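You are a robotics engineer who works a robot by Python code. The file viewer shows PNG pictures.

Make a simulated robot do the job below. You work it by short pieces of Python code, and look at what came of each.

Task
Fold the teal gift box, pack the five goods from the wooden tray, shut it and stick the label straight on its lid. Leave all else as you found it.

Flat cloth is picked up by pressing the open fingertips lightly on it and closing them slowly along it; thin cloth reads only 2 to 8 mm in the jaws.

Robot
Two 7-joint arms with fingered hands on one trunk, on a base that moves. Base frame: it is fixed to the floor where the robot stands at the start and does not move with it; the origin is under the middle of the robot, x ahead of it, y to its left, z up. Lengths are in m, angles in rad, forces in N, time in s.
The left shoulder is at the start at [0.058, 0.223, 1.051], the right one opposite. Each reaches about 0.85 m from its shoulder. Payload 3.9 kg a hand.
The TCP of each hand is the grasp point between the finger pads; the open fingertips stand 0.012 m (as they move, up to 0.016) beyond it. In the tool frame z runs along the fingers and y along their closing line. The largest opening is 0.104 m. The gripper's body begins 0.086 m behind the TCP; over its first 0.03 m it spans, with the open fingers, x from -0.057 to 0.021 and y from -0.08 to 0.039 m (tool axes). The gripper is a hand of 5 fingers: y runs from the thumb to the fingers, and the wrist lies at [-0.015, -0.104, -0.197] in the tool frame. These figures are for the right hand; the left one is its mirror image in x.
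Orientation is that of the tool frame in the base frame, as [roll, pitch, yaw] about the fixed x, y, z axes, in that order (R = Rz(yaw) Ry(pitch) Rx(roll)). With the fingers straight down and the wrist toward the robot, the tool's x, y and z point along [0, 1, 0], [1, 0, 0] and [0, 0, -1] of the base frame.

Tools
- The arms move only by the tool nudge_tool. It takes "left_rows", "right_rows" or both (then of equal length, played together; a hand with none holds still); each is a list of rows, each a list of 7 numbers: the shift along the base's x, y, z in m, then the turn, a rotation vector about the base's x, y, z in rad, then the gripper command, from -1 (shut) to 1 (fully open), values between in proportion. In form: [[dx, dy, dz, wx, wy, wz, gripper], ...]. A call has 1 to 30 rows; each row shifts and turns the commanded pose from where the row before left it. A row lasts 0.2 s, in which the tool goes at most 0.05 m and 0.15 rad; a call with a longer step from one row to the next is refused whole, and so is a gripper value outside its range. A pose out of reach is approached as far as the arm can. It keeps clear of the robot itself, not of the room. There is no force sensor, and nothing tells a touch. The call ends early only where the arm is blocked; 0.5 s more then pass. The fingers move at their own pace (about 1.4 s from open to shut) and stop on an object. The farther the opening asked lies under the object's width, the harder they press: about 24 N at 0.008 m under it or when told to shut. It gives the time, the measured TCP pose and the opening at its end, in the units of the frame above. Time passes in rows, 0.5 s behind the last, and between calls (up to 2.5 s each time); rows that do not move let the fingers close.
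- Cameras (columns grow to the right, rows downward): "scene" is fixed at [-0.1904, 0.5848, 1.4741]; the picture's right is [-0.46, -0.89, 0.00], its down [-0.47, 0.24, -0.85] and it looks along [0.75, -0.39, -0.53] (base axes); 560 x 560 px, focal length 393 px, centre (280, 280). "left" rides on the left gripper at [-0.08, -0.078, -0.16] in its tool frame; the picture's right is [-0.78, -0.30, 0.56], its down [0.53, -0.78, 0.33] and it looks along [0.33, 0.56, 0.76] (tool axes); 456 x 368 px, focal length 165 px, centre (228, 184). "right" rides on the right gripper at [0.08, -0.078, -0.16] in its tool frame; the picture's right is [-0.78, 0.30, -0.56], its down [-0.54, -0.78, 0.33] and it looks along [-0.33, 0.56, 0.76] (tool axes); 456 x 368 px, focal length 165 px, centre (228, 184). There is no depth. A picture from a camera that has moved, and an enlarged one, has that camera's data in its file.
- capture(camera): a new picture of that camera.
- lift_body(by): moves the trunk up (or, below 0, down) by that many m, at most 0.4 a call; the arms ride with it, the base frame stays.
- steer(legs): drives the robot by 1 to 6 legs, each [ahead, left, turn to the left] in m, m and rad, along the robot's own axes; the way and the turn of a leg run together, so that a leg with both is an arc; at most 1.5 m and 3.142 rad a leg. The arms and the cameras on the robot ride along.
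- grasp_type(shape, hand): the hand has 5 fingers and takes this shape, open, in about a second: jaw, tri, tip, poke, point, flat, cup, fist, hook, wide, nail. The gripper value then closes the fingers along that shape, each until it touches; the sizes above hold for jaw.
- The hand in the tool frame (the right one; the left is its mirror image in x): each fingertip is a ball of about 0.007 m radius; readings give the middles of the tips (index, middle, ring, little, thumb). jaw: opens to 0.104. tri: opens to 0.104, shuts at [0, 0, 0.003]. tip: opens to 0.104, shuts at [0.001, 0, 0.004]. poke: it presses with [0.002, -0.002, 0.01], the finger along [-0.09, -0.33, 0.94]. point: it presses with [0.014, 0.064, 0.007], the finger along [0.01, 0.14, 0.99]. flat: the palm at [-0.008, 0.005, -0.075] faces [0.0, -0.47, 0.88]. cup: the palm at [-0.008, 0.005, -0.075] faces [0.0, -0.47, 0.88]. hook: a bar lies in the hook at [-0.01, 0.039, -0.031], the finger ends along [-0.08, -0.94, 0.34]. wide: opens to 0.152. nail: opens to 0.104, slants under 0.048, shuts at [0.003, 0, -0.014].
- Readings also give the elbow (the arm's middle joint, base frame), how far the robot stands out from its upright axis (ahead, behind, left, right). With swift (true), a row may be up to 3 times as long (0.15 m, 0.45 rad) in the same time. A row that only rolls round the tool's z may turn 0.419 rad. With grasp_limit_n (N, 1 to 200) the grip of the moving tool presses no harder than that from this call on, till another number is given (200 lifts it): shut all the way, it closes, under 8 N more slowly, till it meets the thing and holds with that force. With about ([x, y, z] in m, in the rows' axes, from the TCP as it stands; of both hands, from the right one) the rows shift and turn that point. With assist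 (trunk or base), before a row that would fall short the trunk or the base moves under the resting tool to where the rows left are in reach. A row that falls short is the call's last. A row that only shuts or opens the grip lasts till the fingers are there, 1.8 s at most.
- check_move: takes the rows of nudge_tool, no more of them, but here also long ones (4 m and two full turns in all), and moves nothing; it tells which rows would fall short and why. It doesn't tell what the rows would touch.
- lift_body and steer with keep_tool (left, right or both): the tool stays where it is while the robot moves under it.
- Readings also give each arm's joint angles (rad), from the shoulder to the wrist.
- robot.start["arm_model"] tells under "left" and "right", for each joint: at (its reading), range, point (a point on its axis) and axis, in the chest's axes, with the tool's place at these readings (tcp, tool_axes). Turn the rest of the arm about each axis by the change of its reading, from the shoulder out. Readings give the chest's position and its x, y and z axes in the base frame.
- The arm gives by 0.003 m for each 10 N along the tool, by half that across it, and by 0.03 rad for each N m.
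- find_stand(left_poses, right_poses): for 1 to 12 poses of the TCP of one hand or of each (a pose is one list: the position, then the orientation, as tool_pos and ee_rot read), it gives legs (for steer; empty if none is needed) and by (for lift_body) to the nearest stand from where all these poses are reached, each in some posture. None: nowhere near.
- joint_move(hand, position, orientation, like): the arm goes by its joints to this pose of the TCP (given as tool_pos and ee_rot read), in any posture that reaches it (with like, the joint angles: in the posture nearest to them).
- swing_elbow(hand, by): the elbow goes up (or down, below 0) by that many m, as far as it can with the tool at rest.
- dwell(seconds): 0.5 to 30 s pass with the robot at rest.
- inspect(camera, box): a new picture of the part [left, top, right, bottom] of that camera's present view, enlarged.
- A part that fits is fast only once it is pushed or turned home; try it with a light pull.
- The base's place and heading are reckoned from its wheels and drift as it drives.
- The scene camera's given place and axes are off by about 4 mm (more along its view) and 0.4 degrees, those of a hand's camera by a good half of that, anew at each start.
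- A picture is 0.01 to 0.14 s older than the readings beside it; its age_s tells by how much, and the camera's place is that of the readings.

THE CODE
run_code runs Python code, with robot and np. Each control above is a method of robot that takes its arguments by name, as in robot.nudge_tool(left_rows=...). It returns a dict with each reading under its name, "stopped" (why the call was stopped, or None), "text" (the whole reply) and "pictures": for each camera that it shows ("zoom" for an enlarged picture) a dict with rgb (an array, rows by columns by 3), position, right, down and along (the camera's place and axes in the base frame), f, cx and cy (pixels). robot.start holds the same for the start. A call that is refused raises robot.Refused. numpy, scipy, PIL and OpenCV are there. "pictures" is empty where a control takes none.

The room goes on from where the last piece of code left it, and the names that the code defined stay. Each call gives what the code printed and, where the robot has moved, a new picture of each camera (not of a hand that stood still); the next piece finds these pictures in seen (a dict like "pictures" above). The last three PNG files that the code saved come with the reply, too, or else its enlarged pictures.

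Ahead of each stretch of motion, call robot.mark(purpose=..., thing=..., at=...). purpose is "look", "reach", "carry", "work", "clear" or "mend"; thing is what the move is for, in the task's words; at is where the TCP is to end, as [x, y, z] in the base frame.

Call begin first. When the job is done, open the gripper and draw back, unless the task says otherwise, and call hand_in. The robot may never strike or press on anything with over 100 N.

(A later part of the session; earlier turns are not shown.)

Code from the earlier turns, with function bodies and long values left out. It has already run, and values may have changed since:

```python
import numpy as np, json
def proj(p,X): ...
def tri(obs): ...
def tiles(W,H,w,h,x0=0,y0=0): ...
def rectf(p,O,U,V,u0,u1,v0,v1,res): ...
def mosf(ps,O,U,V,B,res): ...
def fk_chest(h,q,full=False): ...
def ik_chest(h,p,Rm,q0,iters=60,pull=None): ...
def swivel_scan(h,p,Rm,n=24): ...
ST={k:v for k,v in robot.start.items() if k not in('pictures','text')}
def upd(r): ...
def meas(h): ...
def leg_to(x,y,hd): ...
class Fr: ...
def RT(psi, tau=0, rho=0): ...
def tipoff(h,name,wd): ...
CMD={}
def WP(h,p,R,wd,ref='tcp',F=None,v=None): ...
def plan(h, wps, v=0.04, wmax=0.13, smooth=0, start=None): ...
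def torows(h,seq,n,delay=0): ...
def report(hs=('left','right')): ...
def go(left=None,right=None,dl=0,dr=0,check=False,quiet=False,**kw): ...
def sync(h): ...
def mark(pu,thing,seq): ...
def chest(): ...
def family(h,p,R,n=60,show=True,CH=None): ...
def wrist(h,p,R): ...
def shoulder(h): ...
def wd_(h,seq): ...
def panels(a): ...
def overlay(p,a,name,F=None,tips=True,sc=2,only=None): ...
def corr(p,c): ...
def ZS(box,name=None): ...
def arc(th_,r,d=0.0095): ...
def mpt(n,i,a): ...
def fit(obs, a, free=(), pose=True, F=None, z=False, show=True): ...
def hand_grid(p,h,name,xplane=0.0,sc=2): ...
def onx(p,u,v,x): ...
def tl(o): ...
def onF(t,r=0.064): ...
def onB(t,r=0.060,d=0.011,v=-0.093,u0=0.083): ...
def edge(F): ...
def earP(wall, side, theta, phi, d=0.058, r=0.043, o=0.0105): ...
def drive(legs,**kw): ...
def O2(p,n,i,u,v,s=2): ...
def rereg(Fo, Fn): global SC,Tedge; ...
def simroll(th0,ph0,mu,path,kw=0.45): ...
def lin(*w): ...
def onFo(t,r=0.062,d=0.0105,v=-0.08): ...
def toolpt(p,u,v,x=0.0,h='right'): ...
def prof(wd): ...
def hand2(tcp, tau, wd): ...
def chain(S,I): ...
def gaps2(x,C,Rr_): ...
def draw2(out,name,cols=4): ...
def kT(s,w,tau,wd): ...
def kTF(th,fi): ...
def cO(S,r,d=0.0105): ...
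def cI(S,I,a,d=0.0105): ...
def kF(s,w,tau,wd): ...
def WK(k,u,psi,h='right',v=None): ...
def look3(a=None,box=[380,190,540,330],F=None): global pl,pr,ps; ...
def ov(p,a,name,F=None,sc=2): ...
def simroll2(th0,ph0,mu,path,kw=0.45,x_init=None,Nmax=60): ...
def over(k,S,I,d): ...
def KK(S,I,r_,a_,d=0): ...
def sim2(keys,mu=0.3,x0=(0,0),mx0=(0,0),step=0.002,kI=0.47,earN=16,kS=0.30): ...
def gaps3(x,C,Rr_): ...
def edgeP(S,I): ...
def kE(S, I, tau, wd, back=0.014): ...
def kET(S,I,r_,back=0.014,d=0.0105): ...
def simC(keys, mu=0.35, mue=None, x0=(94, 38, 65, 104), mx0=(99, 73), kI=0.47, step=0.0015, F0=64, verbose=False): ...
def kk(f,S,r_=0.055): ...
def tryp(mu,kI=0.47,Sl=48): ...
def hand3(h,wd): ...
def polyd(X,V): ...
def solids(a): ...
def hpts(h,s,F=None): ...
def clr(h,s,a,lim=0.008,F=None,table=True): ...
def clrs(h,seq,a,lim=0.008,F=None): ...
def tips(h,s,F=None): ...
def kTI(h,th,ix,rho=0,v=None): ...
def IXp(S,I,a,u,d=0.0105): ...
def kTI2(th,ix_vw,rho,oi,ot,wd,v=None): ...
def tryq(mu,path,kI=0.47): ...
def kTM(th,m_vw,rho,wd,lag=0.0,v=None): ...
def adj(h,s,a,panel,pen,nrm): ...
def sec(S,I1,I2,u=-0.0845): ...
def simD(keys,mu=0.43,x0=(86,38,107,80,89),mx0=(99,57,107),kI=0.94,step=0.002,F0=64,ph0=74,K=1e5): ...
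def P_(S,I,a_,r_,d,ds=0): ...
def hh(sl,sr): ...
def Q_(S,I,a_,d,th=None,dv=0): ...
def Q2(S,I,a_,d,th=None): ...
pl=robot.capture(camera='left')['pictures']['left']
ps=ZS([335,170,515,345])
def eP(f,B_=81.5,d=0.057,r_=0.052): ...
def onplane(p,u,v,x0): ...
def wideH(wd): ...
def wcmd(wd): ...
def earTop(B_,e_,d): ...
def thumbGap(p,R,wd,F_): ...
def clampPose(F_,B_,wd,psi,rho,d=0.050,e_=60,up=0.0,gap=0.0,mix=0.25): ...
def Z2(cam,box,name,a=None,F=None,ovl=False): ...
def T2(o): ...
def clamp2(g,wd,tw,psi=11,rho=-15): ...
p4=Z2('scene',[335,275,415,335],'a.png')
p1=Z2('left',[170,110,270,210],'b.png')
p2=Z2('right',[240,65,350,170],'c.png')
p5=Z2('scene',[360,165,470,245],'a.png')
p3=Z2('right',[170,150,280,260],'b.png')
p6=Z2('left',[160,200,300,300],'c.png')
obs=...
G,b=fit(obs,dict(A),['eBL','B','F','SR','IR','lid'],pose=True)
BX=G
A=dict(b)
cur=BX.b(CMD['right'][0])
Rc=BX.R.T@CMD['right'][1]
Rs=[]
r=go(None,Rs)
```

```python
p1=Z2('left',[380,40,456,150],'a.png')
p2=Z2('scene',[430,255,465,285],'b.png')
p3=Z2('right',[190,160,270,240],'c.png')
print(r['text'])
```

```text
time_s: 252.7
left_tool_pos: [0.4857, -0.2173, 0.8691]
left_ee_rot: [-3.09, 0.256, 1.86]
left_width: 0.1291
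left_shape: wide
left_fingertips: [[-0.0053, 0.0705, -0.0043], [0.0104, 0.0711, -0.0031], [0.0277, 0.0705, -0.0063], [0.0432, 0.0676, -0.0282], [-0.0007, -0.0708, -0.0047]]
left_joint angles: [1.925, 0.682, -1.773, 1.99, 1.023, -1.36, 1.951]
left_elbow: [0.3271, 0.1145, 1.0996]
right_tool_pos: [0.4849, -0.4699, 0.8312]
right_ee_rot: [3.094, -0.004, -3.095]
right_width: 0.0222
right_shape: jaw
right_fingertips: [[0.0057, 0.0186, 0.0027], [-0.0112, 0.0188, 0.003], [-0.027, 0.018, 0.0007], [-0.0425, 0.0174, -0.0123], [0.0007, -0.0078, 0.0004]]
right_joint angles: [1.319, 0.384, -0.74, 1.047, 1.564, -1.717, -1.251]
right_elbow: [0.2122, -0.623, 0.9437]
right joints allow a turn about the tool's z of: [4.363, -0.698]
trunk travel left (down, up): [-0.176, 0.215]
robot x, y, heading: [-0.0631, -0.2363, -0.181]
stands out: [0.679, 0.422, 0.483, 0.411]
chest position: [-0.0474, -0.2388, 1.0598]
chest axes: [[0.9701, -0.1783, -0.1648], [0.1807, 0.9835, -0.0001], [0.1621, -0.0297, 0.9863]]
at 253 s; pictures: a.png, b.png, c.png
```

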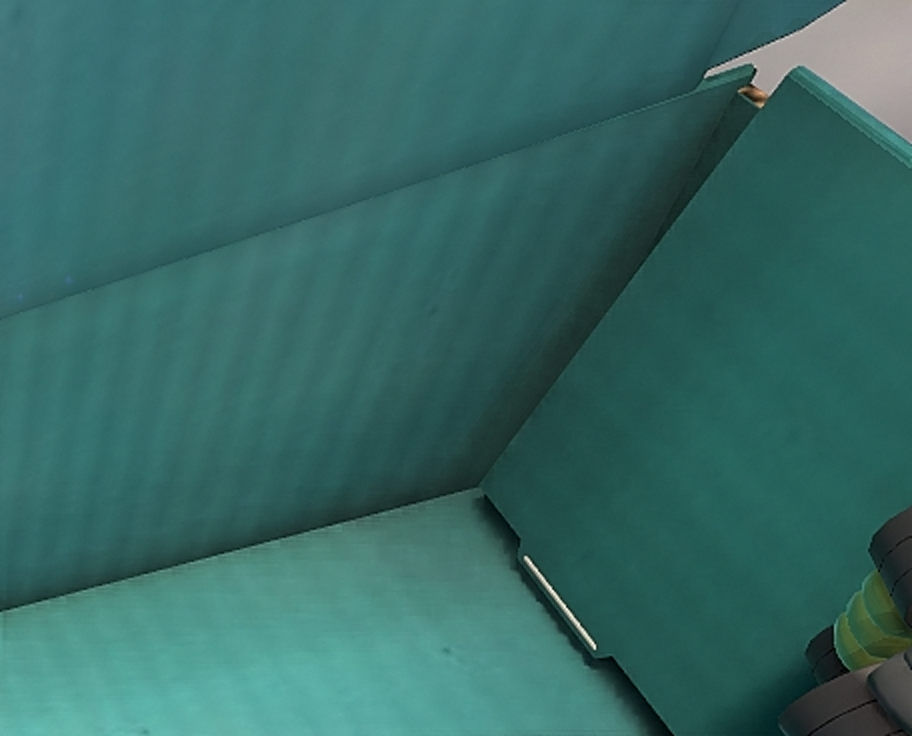

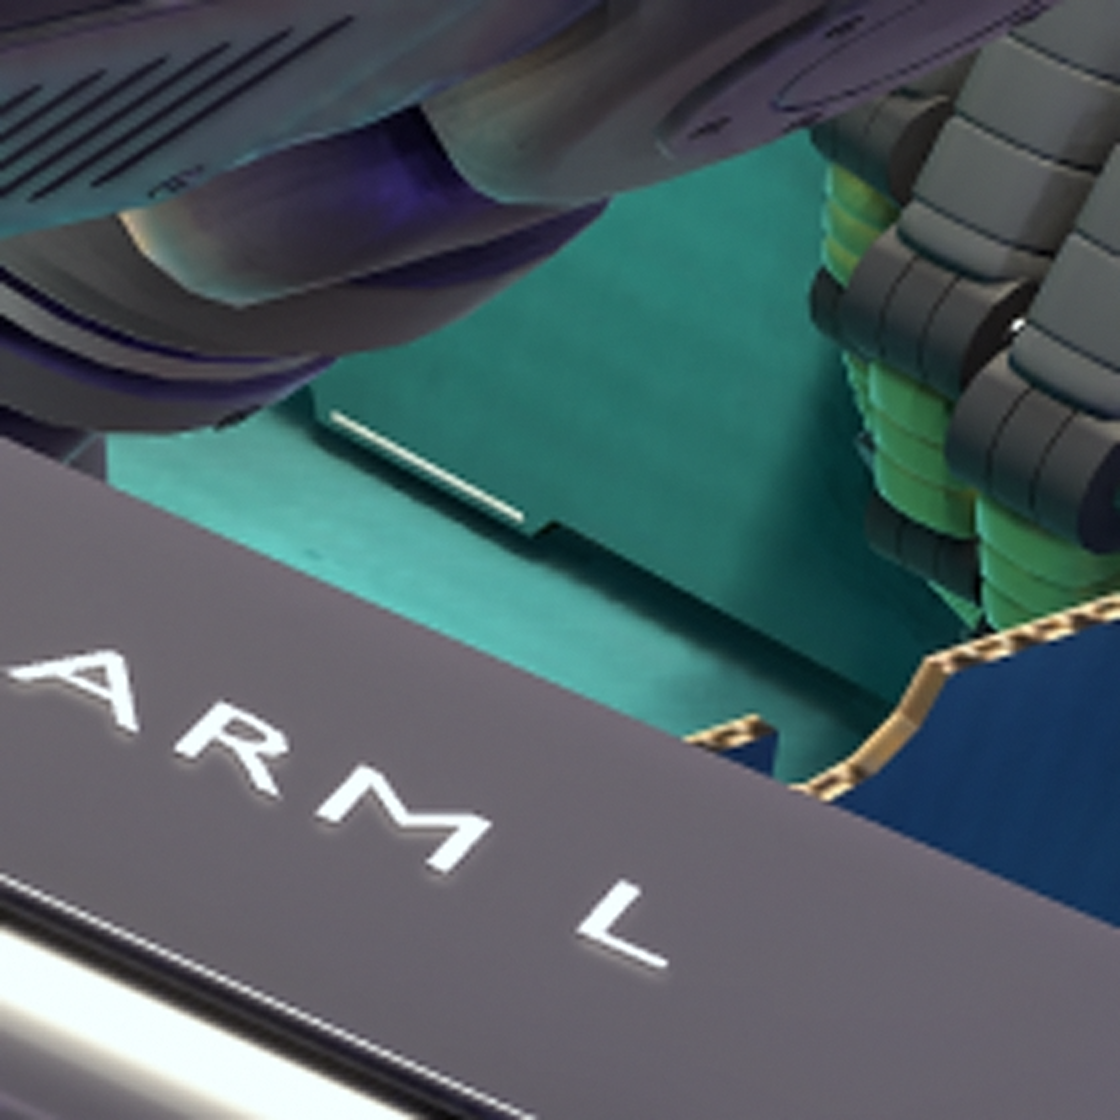

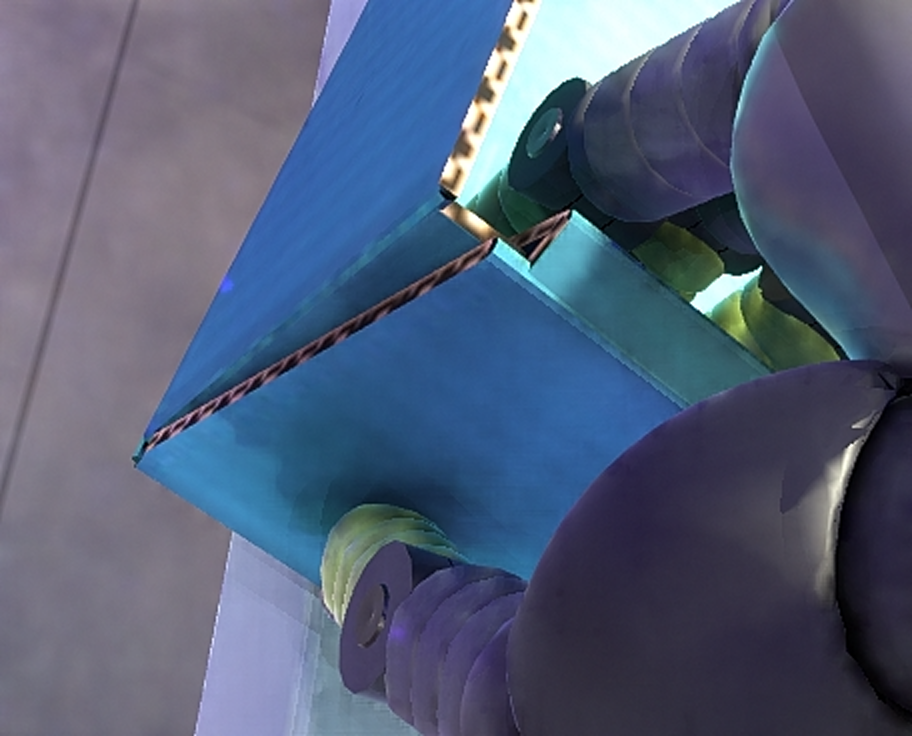

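```python
p4=Z2('scene',[335,275,415,335],'a.png')
p5=Z2('left',[190,100,310,260],'b.png')
obs=[O2(ps,'IL',2,26,789),O2(ps,'IL',1,230,953),O2(ps,'lid',2,320,243),O2(ps,'fL',4,203,334),O2(ps,'fR',4,767,208),O2(p3,'SR',0,143,449),O2(p3,'F',3,456,193),O2(p1,'lid',0,706,76),O2(p1,'B',3,752,78)]
G,b=fit(obs,dict(A,SR=90,IR=178),['B','F','lid'],pose=True)
print('tab corner',np.round(G.b(tri([(p1,597/2,657/2),(p2,535/2,535/2)])[0]),4), 'tab root',np.round(G.b(tri([(p1,612/2,657/2),(p2,552/2,521/2)])[0]),4))
overlay(p1,b,'c.png',F=G);overlay(p5,b,'b.png',F=G);overlay(p3,b,'a.png',F=G)
```

```text
shift [ 0.0053 -0.0007  0.    ] turn -1.68 heading -0.16 {'B': np.float64(82.5), 'F': np.float64(87.1), 'lid': np.float64(2.2)} res mm [-1.  -2.6 -2.5  1.3  0.7  1.5  0.2 -0.1 -0.8 -2.3 -4.1  2.3 -2.2  3.2
 -2.2  4.   0.1  0.4]
tab corner [ 0.0324 -0.1159  0.0036] tab root [ 0.0304 -0.1159  0.0062]
at 253 s; pictures: c.png, b.png, a.png
```

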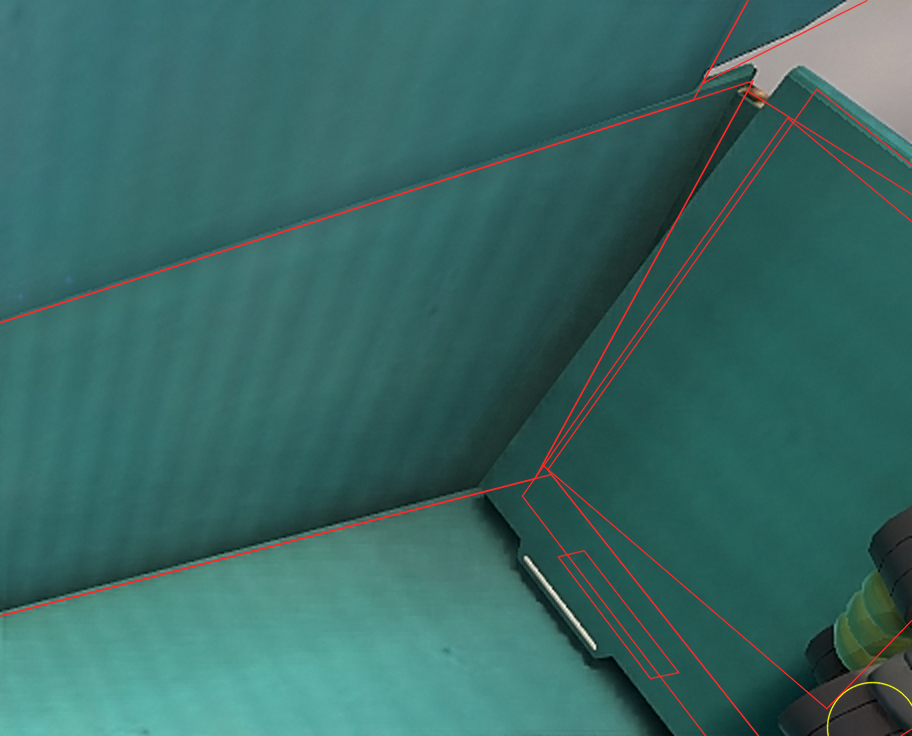

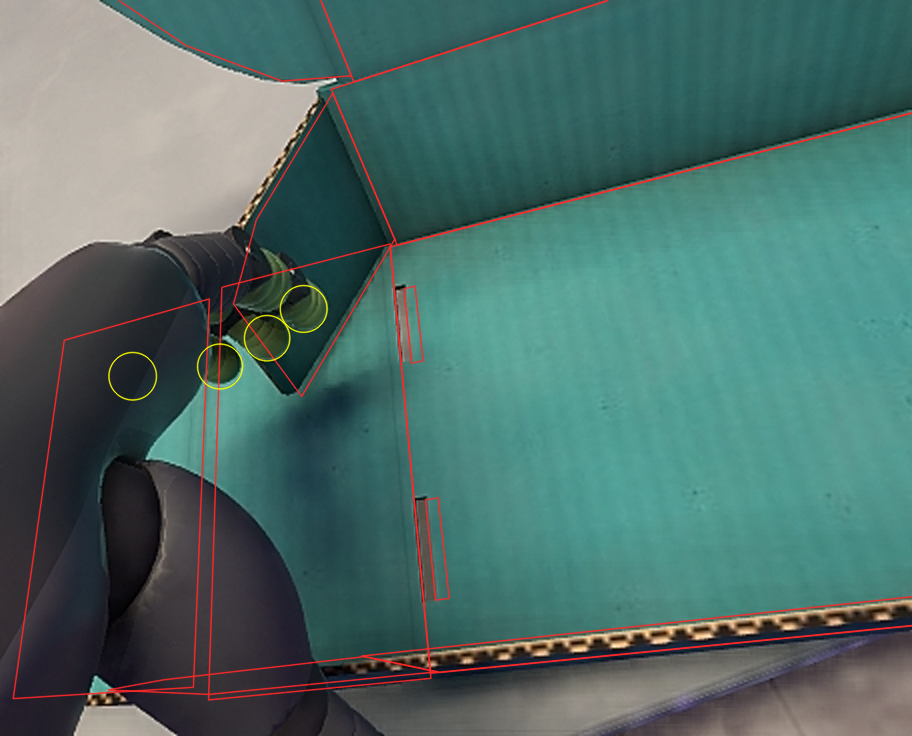

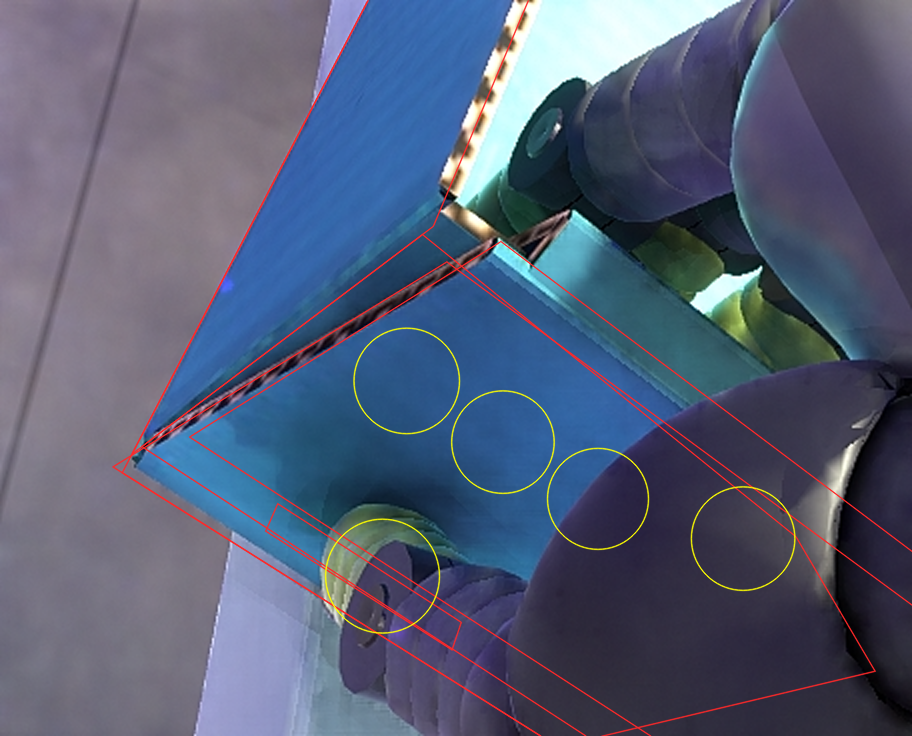

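```python
BX=Fr(G.w([0,0.002,0]),G.th);A=dict(b,SR=90,IR=178)
cur=BX.b(CMD['right'][0]);print(cur)
Rs=[(BX.w(cur+[0,-0.001*k,-0.004*k]),CMD['right'][1],0.0) for k in (1,2,3)]
mark('work','right side wall of the gift box (press its tabs home)',Rs)
r=go(None,Rs)
print(ST['right_fingertips'])
p1=Z2('left',[380,40,456,150],'a.png')
p2=Z2('scene',[430,255,465,285],'b.png')
p3=Z2('right',[190,160,270,240],'c.png')
print(r['text'][-600:])
```

```text
[-0.05461578 -0.12944217  0.03099999]
left tcp [-0.0548  0.1237  0.069 ] err mm [-1.  -0.3  0.6] rot deg [ 0.4 -0.1 -0. ] w 0.1291 elbow [-0.214  0.455  0.3  ] q [1.923, 0.682, -1.775, 1.986, 1.023, -1.358, 1.95]
    idx [0.0142 0.1392 0.0711] mid [0.0105 0.1536 0.066 ] thumb [-0.1228  0.1048  0.0771]
right tcp [-0.0563 -0.1313  0.0245] err mm [-1.7  1.1  5.5] rot deg [-0.  -0.3 -0. ] w 0.0175 elbow [-0.327 -0.286  0.141] q [1.309, 0.386, -0.735, 1.037, 1.562, -1.71, -1.274]
    idx [-0.064  -0.1165  0.0223] mid [-0.0461 -0.1158  0.0228] thumb [-0.0561 -0.1346  0.0251]
t 254.1 chest [-0.0477, -0.2383, 1.06]
[[0.007, 0.015, 0.0029], [-0.0109, 0.0149, 0.0025], [-0.0279, 0.015, -0.0015], [-0.043, 0.0145, -0.0116], [-0.0001, -0.0033, -0.0008]]
aw
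right_fingertips: [[0.007, 0.015, 0.0029], [-0.0109, 0.0149, 0.0025], [-0.0279, 0.015, -0.0015], [-0.043, 0.0145, -0.0116], [-0.0001, -0.0033, -0.0008]]
right_joint angles: [1.309, 0.386, -0.735, 1.037, 1.562, -1.71, -1.274]
right_elbow: [0.2117, -0.6257, 0.941]
right joints allow a turn about the tool's z of: [4.363, -0.698]
trunk travel left (down, up): [-0.176, 0.215]
robot x, y, heading: [-0.0631, -0.2363, -0.181]
stands out: [0.678, 0.422, 0.483, 0.411]
chest position: [-0.0477, -0.2383, 1.06]
chest axes: [[0.9703, -0.1783, -0.1636], [0.1807, 0.9835, -0.0003], [0.161, -0.0293, 0.9865]]
at 254 s; pictures: scene, right, a.png, b.png, c.png
```

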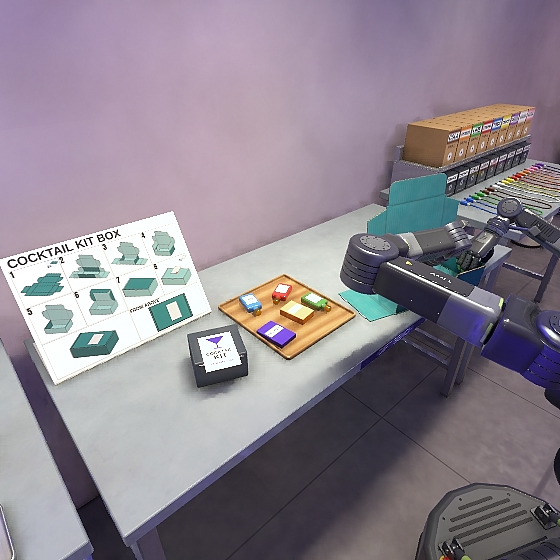

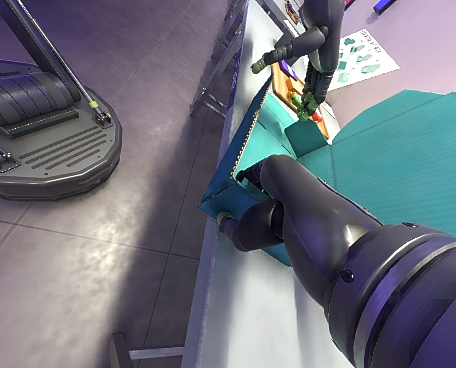

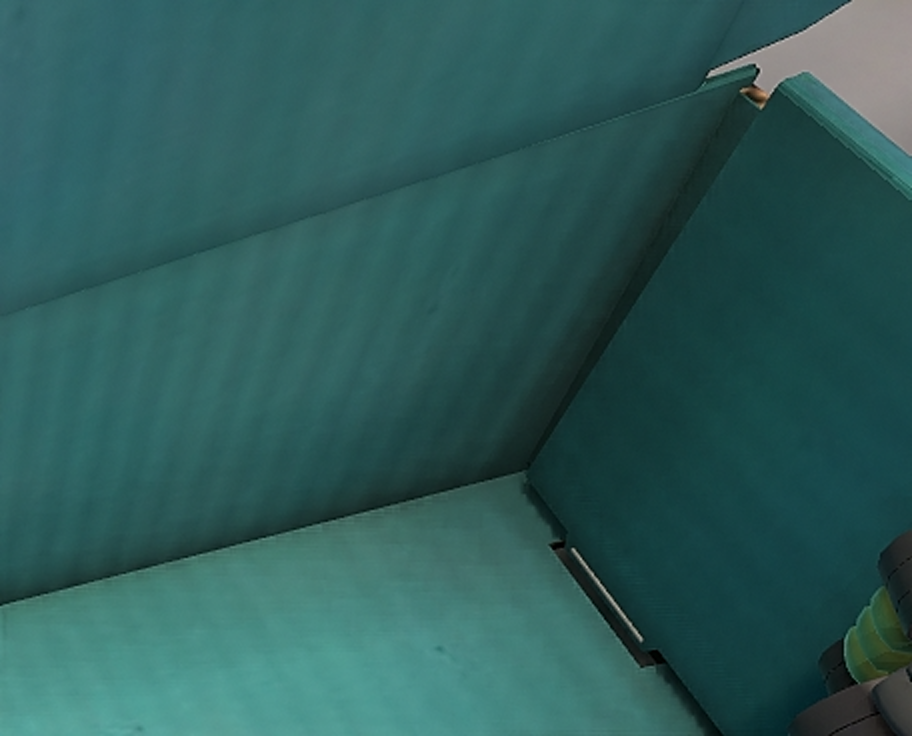

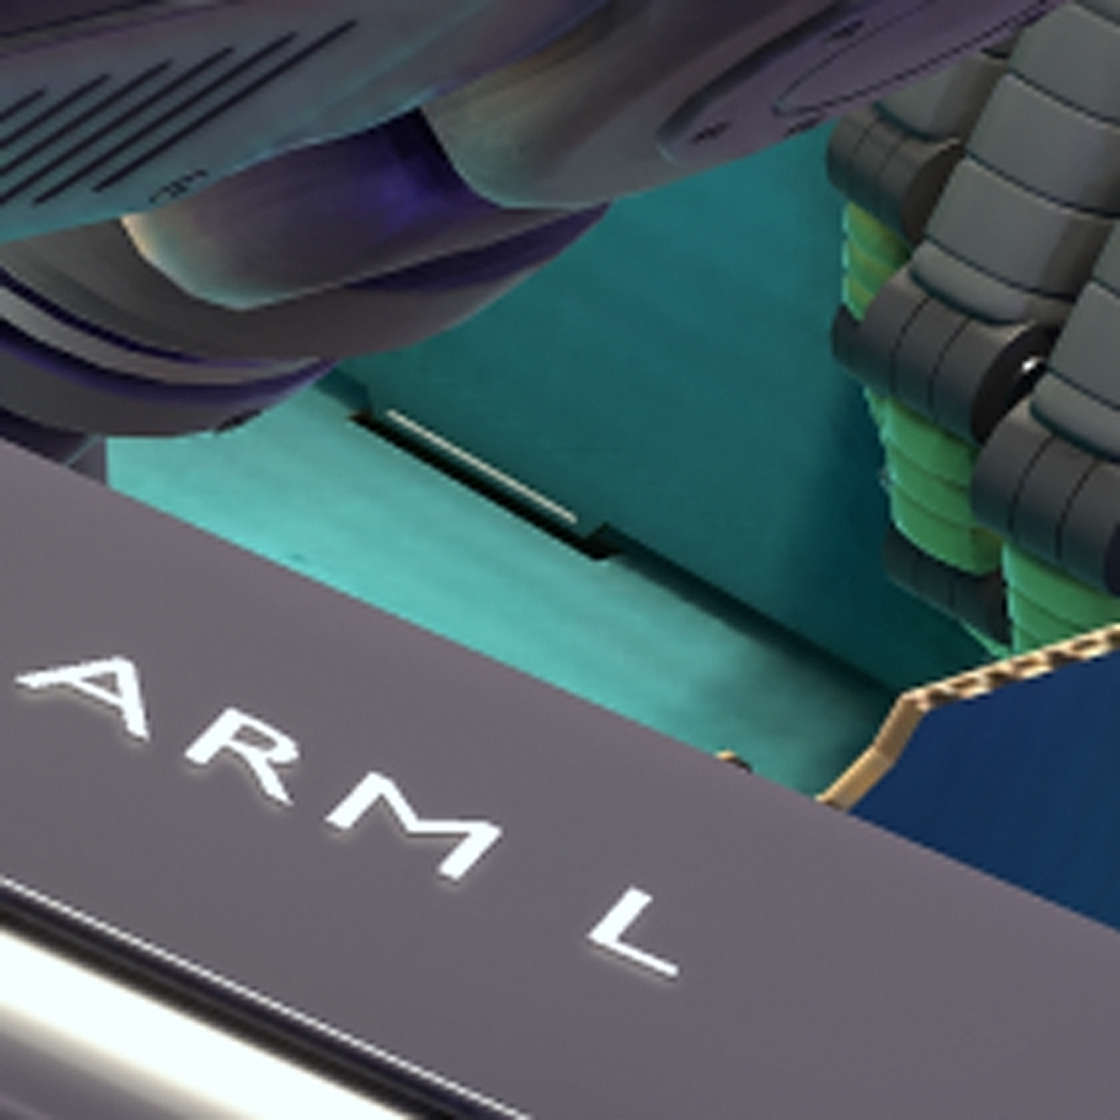

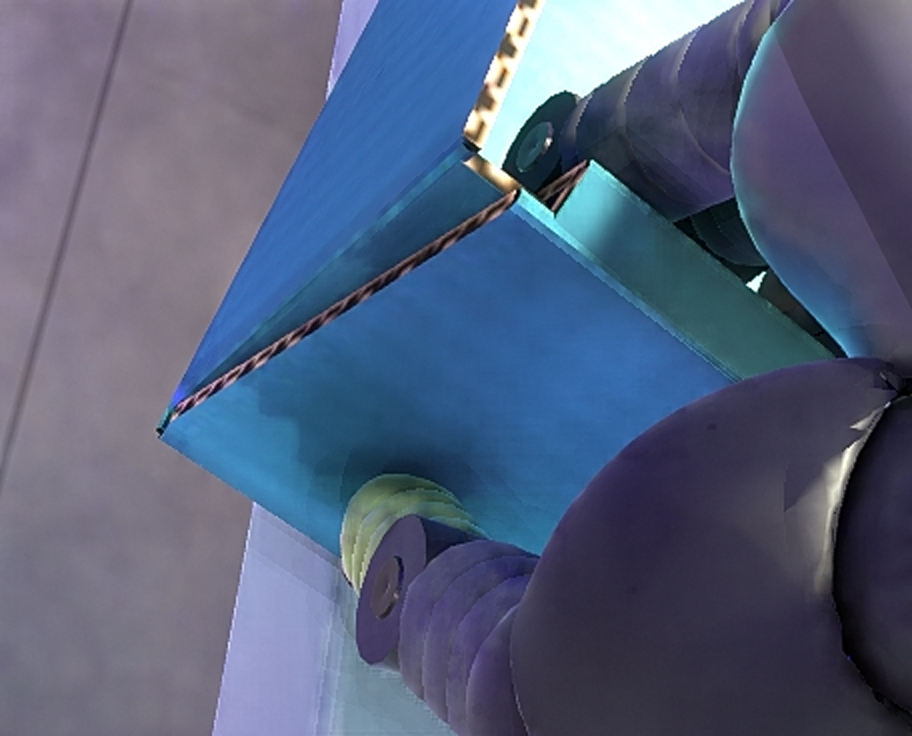

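```python
for nm,a_,b_ in (('slot front corner',(643,668),(598,562)),('slot rear corner',(549,545),(345,417)),('tab front bottom',(644,651),(587,540)),('tab front root',(658,648),(603,523)),('stripe front',(641,640),(577,521)),('stripe rear',(572,548),(388,412))):
    print(nm,T2([(p1,*a_),(p2,*b_)]))
pz=Z2('left',[396,116,420,140],'a.png')
```

```text
slot front corner (array([ 0.0303, -0.1267, -0.0012]), [array([5.2, 2. ]), array([-8.7, -2.3])])
slot rear corner (array([ 0.0641, -0.1251,  0.0003]), [array([4.5, 2.7]), array([-9.1, -4.4])])
tab front bottom (array([ 0.0337, -0.1282, -0.0006]), [array([5.7, 2.2]), array([-9.7, -2.6])])
tab front root (array([ 0.0321, -0.1282,  0.0022]), [array([5.4, 2. ]), array([-9. , -2.4])])
stripe front (array([ 0.0352, -0.1277,  0.0012]), [array([6. , 2.4]), array([-10.4,  -2.9])])
stripe rear (array([ 0.0603, -0.1266,  0.0024]), [array([5. , 2.9]), array([-9.8, -4.4])])
at 254 s; pictures: a.png
```

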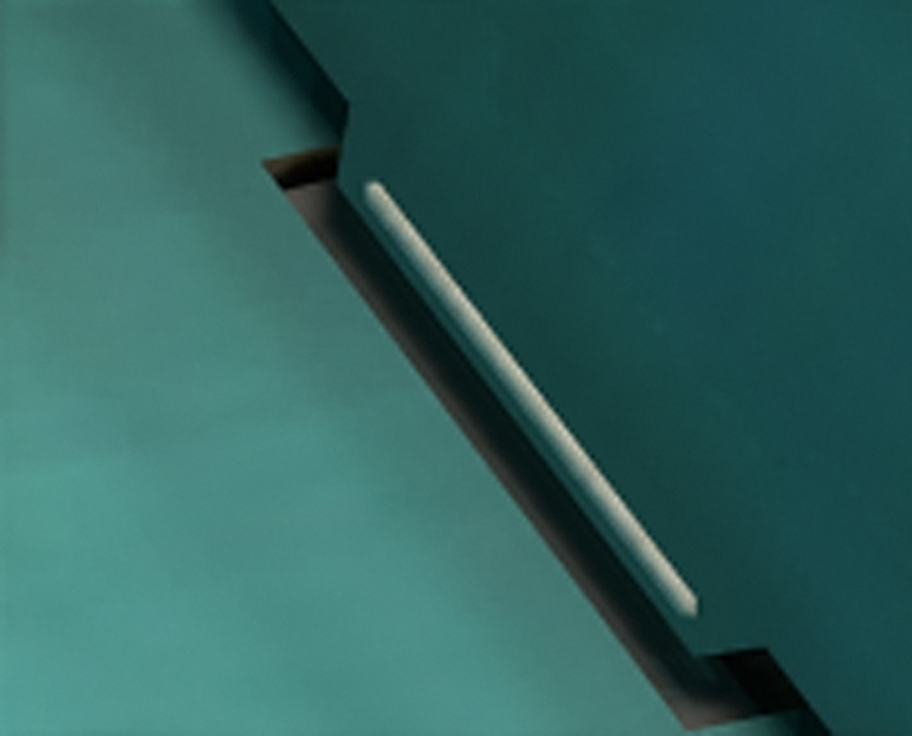

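```python
pl=robot.capture(camera='left')['pictures']['left']
obs=[O2(ps,'IL',2,26,789),O2(ps,'IL',1,230,953),O2(p3,'SR',0,170,423),O2(p3,'F',3,480,149),O2(p1,'B',3,755,79),O2(p2,'slotR1',0,598,562),O2(p2,'slotR1',3,345,417),O2(p1,'slotR1',0,643,668),O2(p1,'slotR1',3,549,545),O2(p3,'SR',1,519,189)]
p4=Z2('scene',[335,275,415,335],'a.png')
p5=Z2('left',[190,100,310,260],'b.png')
print(np.round(BX.b(shoulder('left')),3),np.round(BX.b(shoulder('right')),3))
pk=np.array([-0.002,-0.002,0.003])   # centre of the poke tip, left hand
for psi,tau,rho in((-70,28,0),(-80,28,0),(-60,28,0),(-70,35,0),(-70,28,8),(-70,28,-8)):
    s=WP('left',[0.028,-0.124,0.095],RT(psi,tau,rho),0.0,ref=pk)[:3]
    print(psi,tau,rho,np.round(np.linalg.norm(wrist('left',s[0],s[1])-shoulder('left')),3),hh(s,(meas('right')[0],meas('right')[1],0.012)),clr('left',s,A,0.015), np.round(BX.R.T@s[1]@[0.09,-0.33,0.94],2))
```

```text
[-0.51   0.316  0.254] [-0.589 -0.123  0.255]
-70 28 0 0.557 (np.float64(0.016), np.str_('index'), np.str_('palm3')) {'middle-eBR': 10, 'thumb-eBR': 10, 'index-eBR': 13, 'middle-SR': 10, 'thumb-SR': 9, 'index-SR': 10, 'middle-IR': 10, 'thumb-IR': 4, 'ring-IR': 13, 'index-IR': 13} [ 0.14 -0.11 -0.98]
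-80 28 0 0.583 (np.float64(0.015), np.str_('index'), np.str_('palm3')) {'middle-eBR': 10, 'thumb-eBR': 10, 'ring-eBR': 15, 'index-eBR': 13, 'middle-SR': 9, 'thumb-SR': 9, 'ring-SR': 14, 'index-SR': 10, 'middle-IR': 11, 'thumb-IR': 4, 'ring-IR': 14, 'index-IR': 12} [ 0.11 -0.13 -0.98]
-60 28 0 0.536 (np.float64(0.013), np.str_('thumb'), np.str_('little')) {'middle-eBR': 10, 'thumb-eBR': 10, 'index-eBR': 12, 'middle-SR': 10, 'thumb-SR': 9, 'index-SR': 10, 'middle-IR': 9, 'thumb-IR': 4, 'ring-IR': 14, 'index-IR': 13} [ 0.15 -0.08 -0.98]
-70 35 0 0.548 (np.float64(0.015), np.str_('index'), np.str_('palm3')) {'middle-eBR': 11, 'thumb-eBR': 10, 'index-eBR': 14, 'middle-SR': 11, 'thumb-SR': 8, 'index-SR': 11, 'middle-IR': 11, 'thumb-IR': 3, 'ring-IR': 14, 'index-IR': 13} [ 0.18 -0.22 -0.96]
-70 28 8 0.545 (np.float64(0.011), np.str_('index'), np.str_('palm3')) {'middle-eBR': 11, 'thumb-eBR': 10, 'index-eBR': 12, 'middle-SR': 11, 'thumb-SR': 9, 'index-SR': 9, 'middle-IR': 12, 'thumb-IR': 4, 'index-IR': 12} [ 0.26 -0.06 -0.96]
-70 28 -8 0.569 (np.float64(0.019), np.str_('thumb'), np.str_('little')) {'little-lid': 12, 'middle-eBR': 8, 'thumb-eBR': 10, 'ring-eBR': 12, 'index-eBR': 13, 'little-fR': 15, 'middle-SR': 8, 'thumb-SR': 8, 'ring-SR': 12, 'index-SR': 10, 'middle-IR': 8, 'thumb-IR': 4, 'ring-IR': 9, 'index-IR': 13} [ 0.01 -0.16 -0.99]
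at 254 s; pictures: a.png, b.png
```

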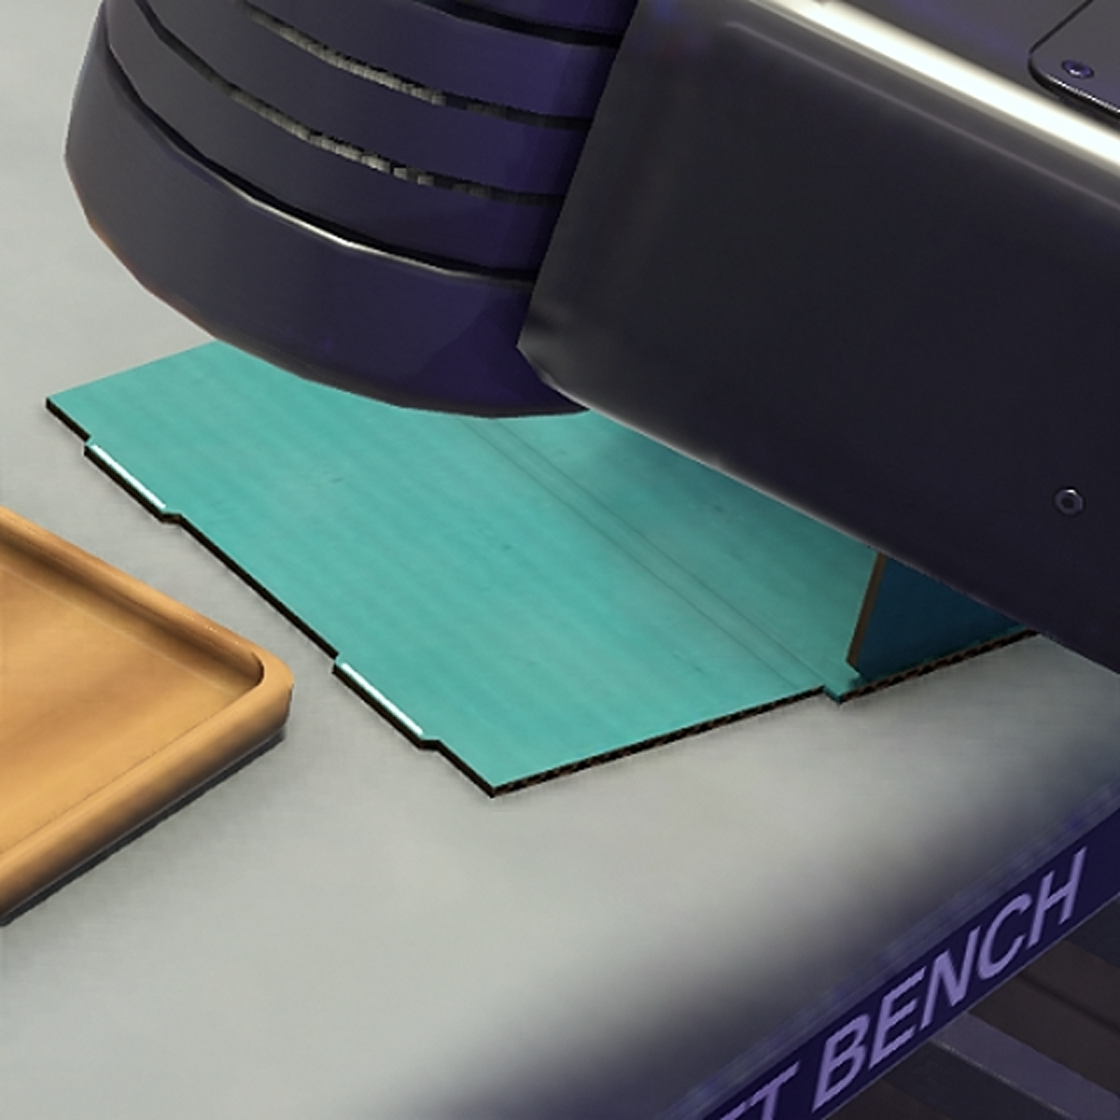

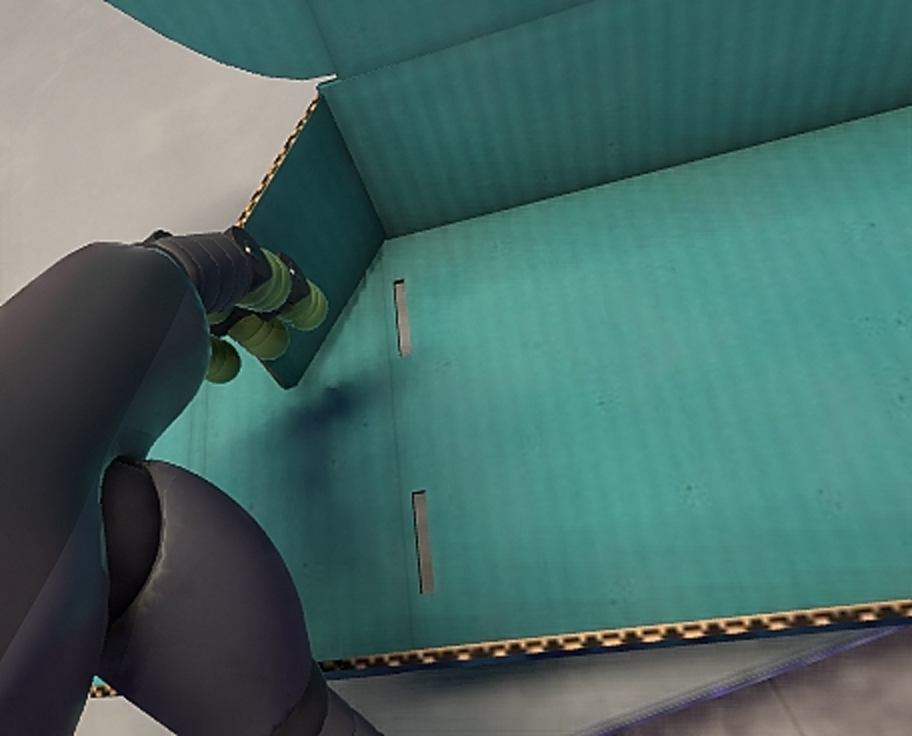

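```python
obs=[O2(p4,'IL',2,46,398),O2(p4,'IL',1,493,789),O2(p4,'SL',1,840,695),O2(p3,'SR',0,170,423),O2(p3,'F',3,480,149),O2(p1,'B',3,755,79),O2(p2,'slotR1',0,598,562),O2(p2,'slotR1',3,345,417),O2(p1,'slotR1',0,643,668),O2(p1,'slotR1',3,549,545),O2(p3,'SR',1,519,189),
 O2(p5,'slotL1',2,393,281),O2(p5,'slotL1',0,411,355),O2(p5,'slotL0',2,412,492),O2(p5,'slotL0',0,433,592),O2(p5,'lid',1,337,78),O2(p5,'eBL',1,297,385)]
G,b=fit(obs,dict(A),['B','F','SR','eBL'],pose=True)
BX=G;A=dict(b)
report()
for psi,tau,rho in((-80,12,0),(-80,12,-5),(-85,15,0),(-75,12,0)):
    s=WP('left',[0.03,-0.124,0.095],RT(psi,tau,rho),0.0)[:3]
    print(psi,tau,rho,np.round(np.linalg.norm(wrist('left',s[0],s[1])-shoulder('left')),3),hh(s,(meas('right')[0],meas('right')[1],0.012)),clr('left',s,A,0.02))
```

```text
shift [ 0.0012 -0.0001  0.    ] turn -0.29 heading -0.45 {'B': np.float64(83.0), 'F': np.float64(85.7), 'SR': np.float64(89.9), 'eBL': np.float64(59.4)} res mm [-1.  -0.9 -1.2 -1.4 -1.4 -1.6 -1.6 -1.3  0.5 -0.8 -2.   0.5 -3.  -1.5
 -2.5 -1.2 -1.1  1.8 -0.3  2.3 -0.4 -0.2  2.6  1.5  2.6  0.5  2.4  0.9
  2.8  0.1  4.1  0.5 -0.8  2.4]
left tcp [-0.0566  0.1235  0.069 ] err mm [-1.  -0.3  0.6] rot deg [ 0.4 -0.1 -0. ] w 0.1291 elbow [-0.218  0.454  0.3  ] q [1.923, 0.682, -1.775, 1.986, 1.023, -1.358, 1.95]
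    idx [0.0123 0.1394 0.0711] mid [0.0085 0.1538 0.066 ] thumb [-0.1245  0.1043  0.0771]
right tcp [-0.0568 -0.1315  0.0245] err mm [-1.7  1.1  5.5] rot deg [-0.  -0.3 -0. ] w 0.0175 elbow [-0.327 -0.287  0.141] q [1.309, 0.386, -0.735, 1.037, 1.562, -1.71, -1.274]
    idx [-0.0646 -0.1168  0.0223] mid [-0.0467 -0.116   0.0228] thumb [-0.0566 -0.1349  0.0251]
t 254.1 chest [-0.0477, -0.2383, 1.06]
-80 12 0 0.609 (np.float64(0.017), np.str_('index'), np.str_('palm3')) {'little-lid': 15, 'palm3-lid': 18, 'middle-eBR': 4, 'thumb-eBR': 10, 'ring-eBR': 9, 'index-eBR': 8, 'little-fR': 14, 'middle-SR': 4, 'thumb-SR': 8, 'ring-SR': 8, 'index-SR': 4, 'thumb-IR': 3, 'index-IR': 8, 'ring-IR': 8, 'little-IR': 19, 'middle-IR': 6}
-80 12 -5 0.62 (np.float64(0.02), np.str_('index'), np.str_('palm3')) {'little-lid': 8, 'palm3-lid': 10, 'thumb-eBR': 10, 'index-eBR': 9, 'ring-eBR': 7, 'little-eBR': 19, 'middle-eBR': 3, 'little-fR': 8, 'palm3-fR': 15, 'thumb-SR': 8, 'index-SR': 5, 'ring-SR': 6, 'little-SR': 17, 'middle-SR': 3, 'thumb-IR': 3, 'index-IR': 8, 'ring-IR': 6, 'little-IR': 16, 'middle-IR': 5}
-85 15 0 0.615 (np.float64(0.016), np.str_('index'), np.str_('palm3')) {'little-lid': 15, 'palm3-lid': 17, 'middle-eBR': 5, 'thumb-eBR': 9, 'ring-eBR': 9, 'index-eBR': 9, 'little-fR': 14, 'middle-SR': 4, 'thumb-SR': 8, 'ring-SR': 8, 'index-SR': 4, 'thumb-IR': 2, 'index-IR': 8, 'ring-IR': 10, 'little-IR': 20, 'middle-IR': 7}
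-75 12 0 0.598 (np.float64(0.018), np.str_('index'), np.str_('palm3')) {'little-lid': 14, 'middle-eBR': 4, 'thumb-eBR': 10, 'ring-eBR': 10, 'index-eBR': 8, 'little-fR': 13, 'middle-SR': 4, 'thumb-SR': 8, 'ring-SR': 9, 'index-SR': 4, 'thumb-IR': 3, 'index-IR': 8, 'ring-IR': 8, 'little-IR': 19, 'middle-IR': 5}
at 254 s; pictures: none, as the robot has not moved
```

```python
hov=WP('left',[0.031,-0.1235,0.104],RT(-78,14,0),0.0,v=0.02)
robot.mark(purpose='reach',thing='top of the right side wall of the gift box',at=[float(x) for x in hov[0]])
upd(robot.grasp_type(shape='jaw',hand='left'));CMD['left'][2]=0.104
Ls=plan('left',[WP('left',[-0.056,0.118,0.11],RT(6,0,-12),0.10,v=0.025),WP('left',[-0.025,0.02,0.135],RT(-35,8,-5),0.05),WP('left',[0.022,-0.10,0.13],RT(-72,14,0),0.0),hov],v=0.04,smooth=1)
clrs('left',Ls,A,0.015);print([hh(s,(meas('right')[0],meas('right')[1],0.012)) for s in Ls[-5:]])
r=go(Ls,None,check=True)
if 'every row' in r['text']:
    r=go(Ls,None)
    look3(A,box=[400,200,510,310])
```

```text
0 [-0.056  0.12   0.091] 0.381 {}
1 [-0.054  0.112  0.107] 0.385 {}
2 [-0.05   0.098  0.115] 0.391 {}
3 [-0.044  0.081  0.119] 0.401 {}
4 [-0.039  0.065  0.124] 0.412 {}
5 [-0.034  0.048  0.128] 0.424 {}
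6 [-0.028  0.031  0.132] 0.437 {}
7 [-0.022  0.012  0.134] 0.454 {}
8 [-0.014 -0.009  0.134] 0.473 {}
9 [-0.005 -0.032  0.133] 0.494 {}
10 [ 0.004 -0.054  0.132] 0.518 {}
11 [ 0.013 -0.076  0.131] 0.543 {}
12 [ 0.02  -0.096  0.127] 0.567 {}
13 [ 0.026 -0.111  0.117] 0.585 {}
14 [ 0.031 -0.124  0.104] 0.601 {'little-lid': 15, 'middle-eBR': 13, 'little-fR': 13, 'middle-SR': 13, 'index-SR': 13, 'middle-IR': 14, 'thumb-IR': 11}
[(np.float64(0.037), np.str_('index'), np.str_('little')), (np.float64(0.023), np.str_('index'), np.str_('little')), (np.float64(0.015), np.str_('index'), np.str_('little')), (np.float64(0.016), np.str_('index'), np.str_('little')), (np.float64(0.019), np.str_('index'), np.str_('palm3'))]
15 rows: every row is in reach
left fingertips at the last pose, as now bent (base frame): [[0.576, -0.524, 0.917], [0.593, -0.521, 0.916], [0.609, -0.518, 0.921], [0.624, -0.508, 0.94], [0.558, -0.409, 0.889]]
left tcp [ 0.0291 -0.1257  0.1039] err mm [-1.9 -2.2 -0.1] rot deg [-0.  -0.1 -0.1] w 0.0001 elbow [-0.191  0.248  0.245] q [1.698, 0.042, -1.389, 0.78, 1.876, -0.887, -0.606]
    idx [ 0.0237 -0.1313  0.101 ] mid [ 0.0396 -0.1254  0.1016] thumb [ 0.0304 -0.1257  0.1031]
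right tcp [-0.0565 -0.1304  0.0257] err mm [-1.3  2.2  6.7] rot deg [ 0.  -0.2  0.4] w 0.0139 elbow [-0.325 -0.286  0.139] q [1.309, 0.386, -0.735, 1.044, 1.564, -1.712, -1.269]
    idx [-0.0614 -0.117   0.0238] mid [-0.0463 -0.1153  0.0238] thumb [-0.0561 -0.1349  0.0247]
t 258.7 chest [-0.0478, -0.2394, 1.0593]
at 259 s; pictures: scene, right, left, ll.png, rr.png, ss.png
```

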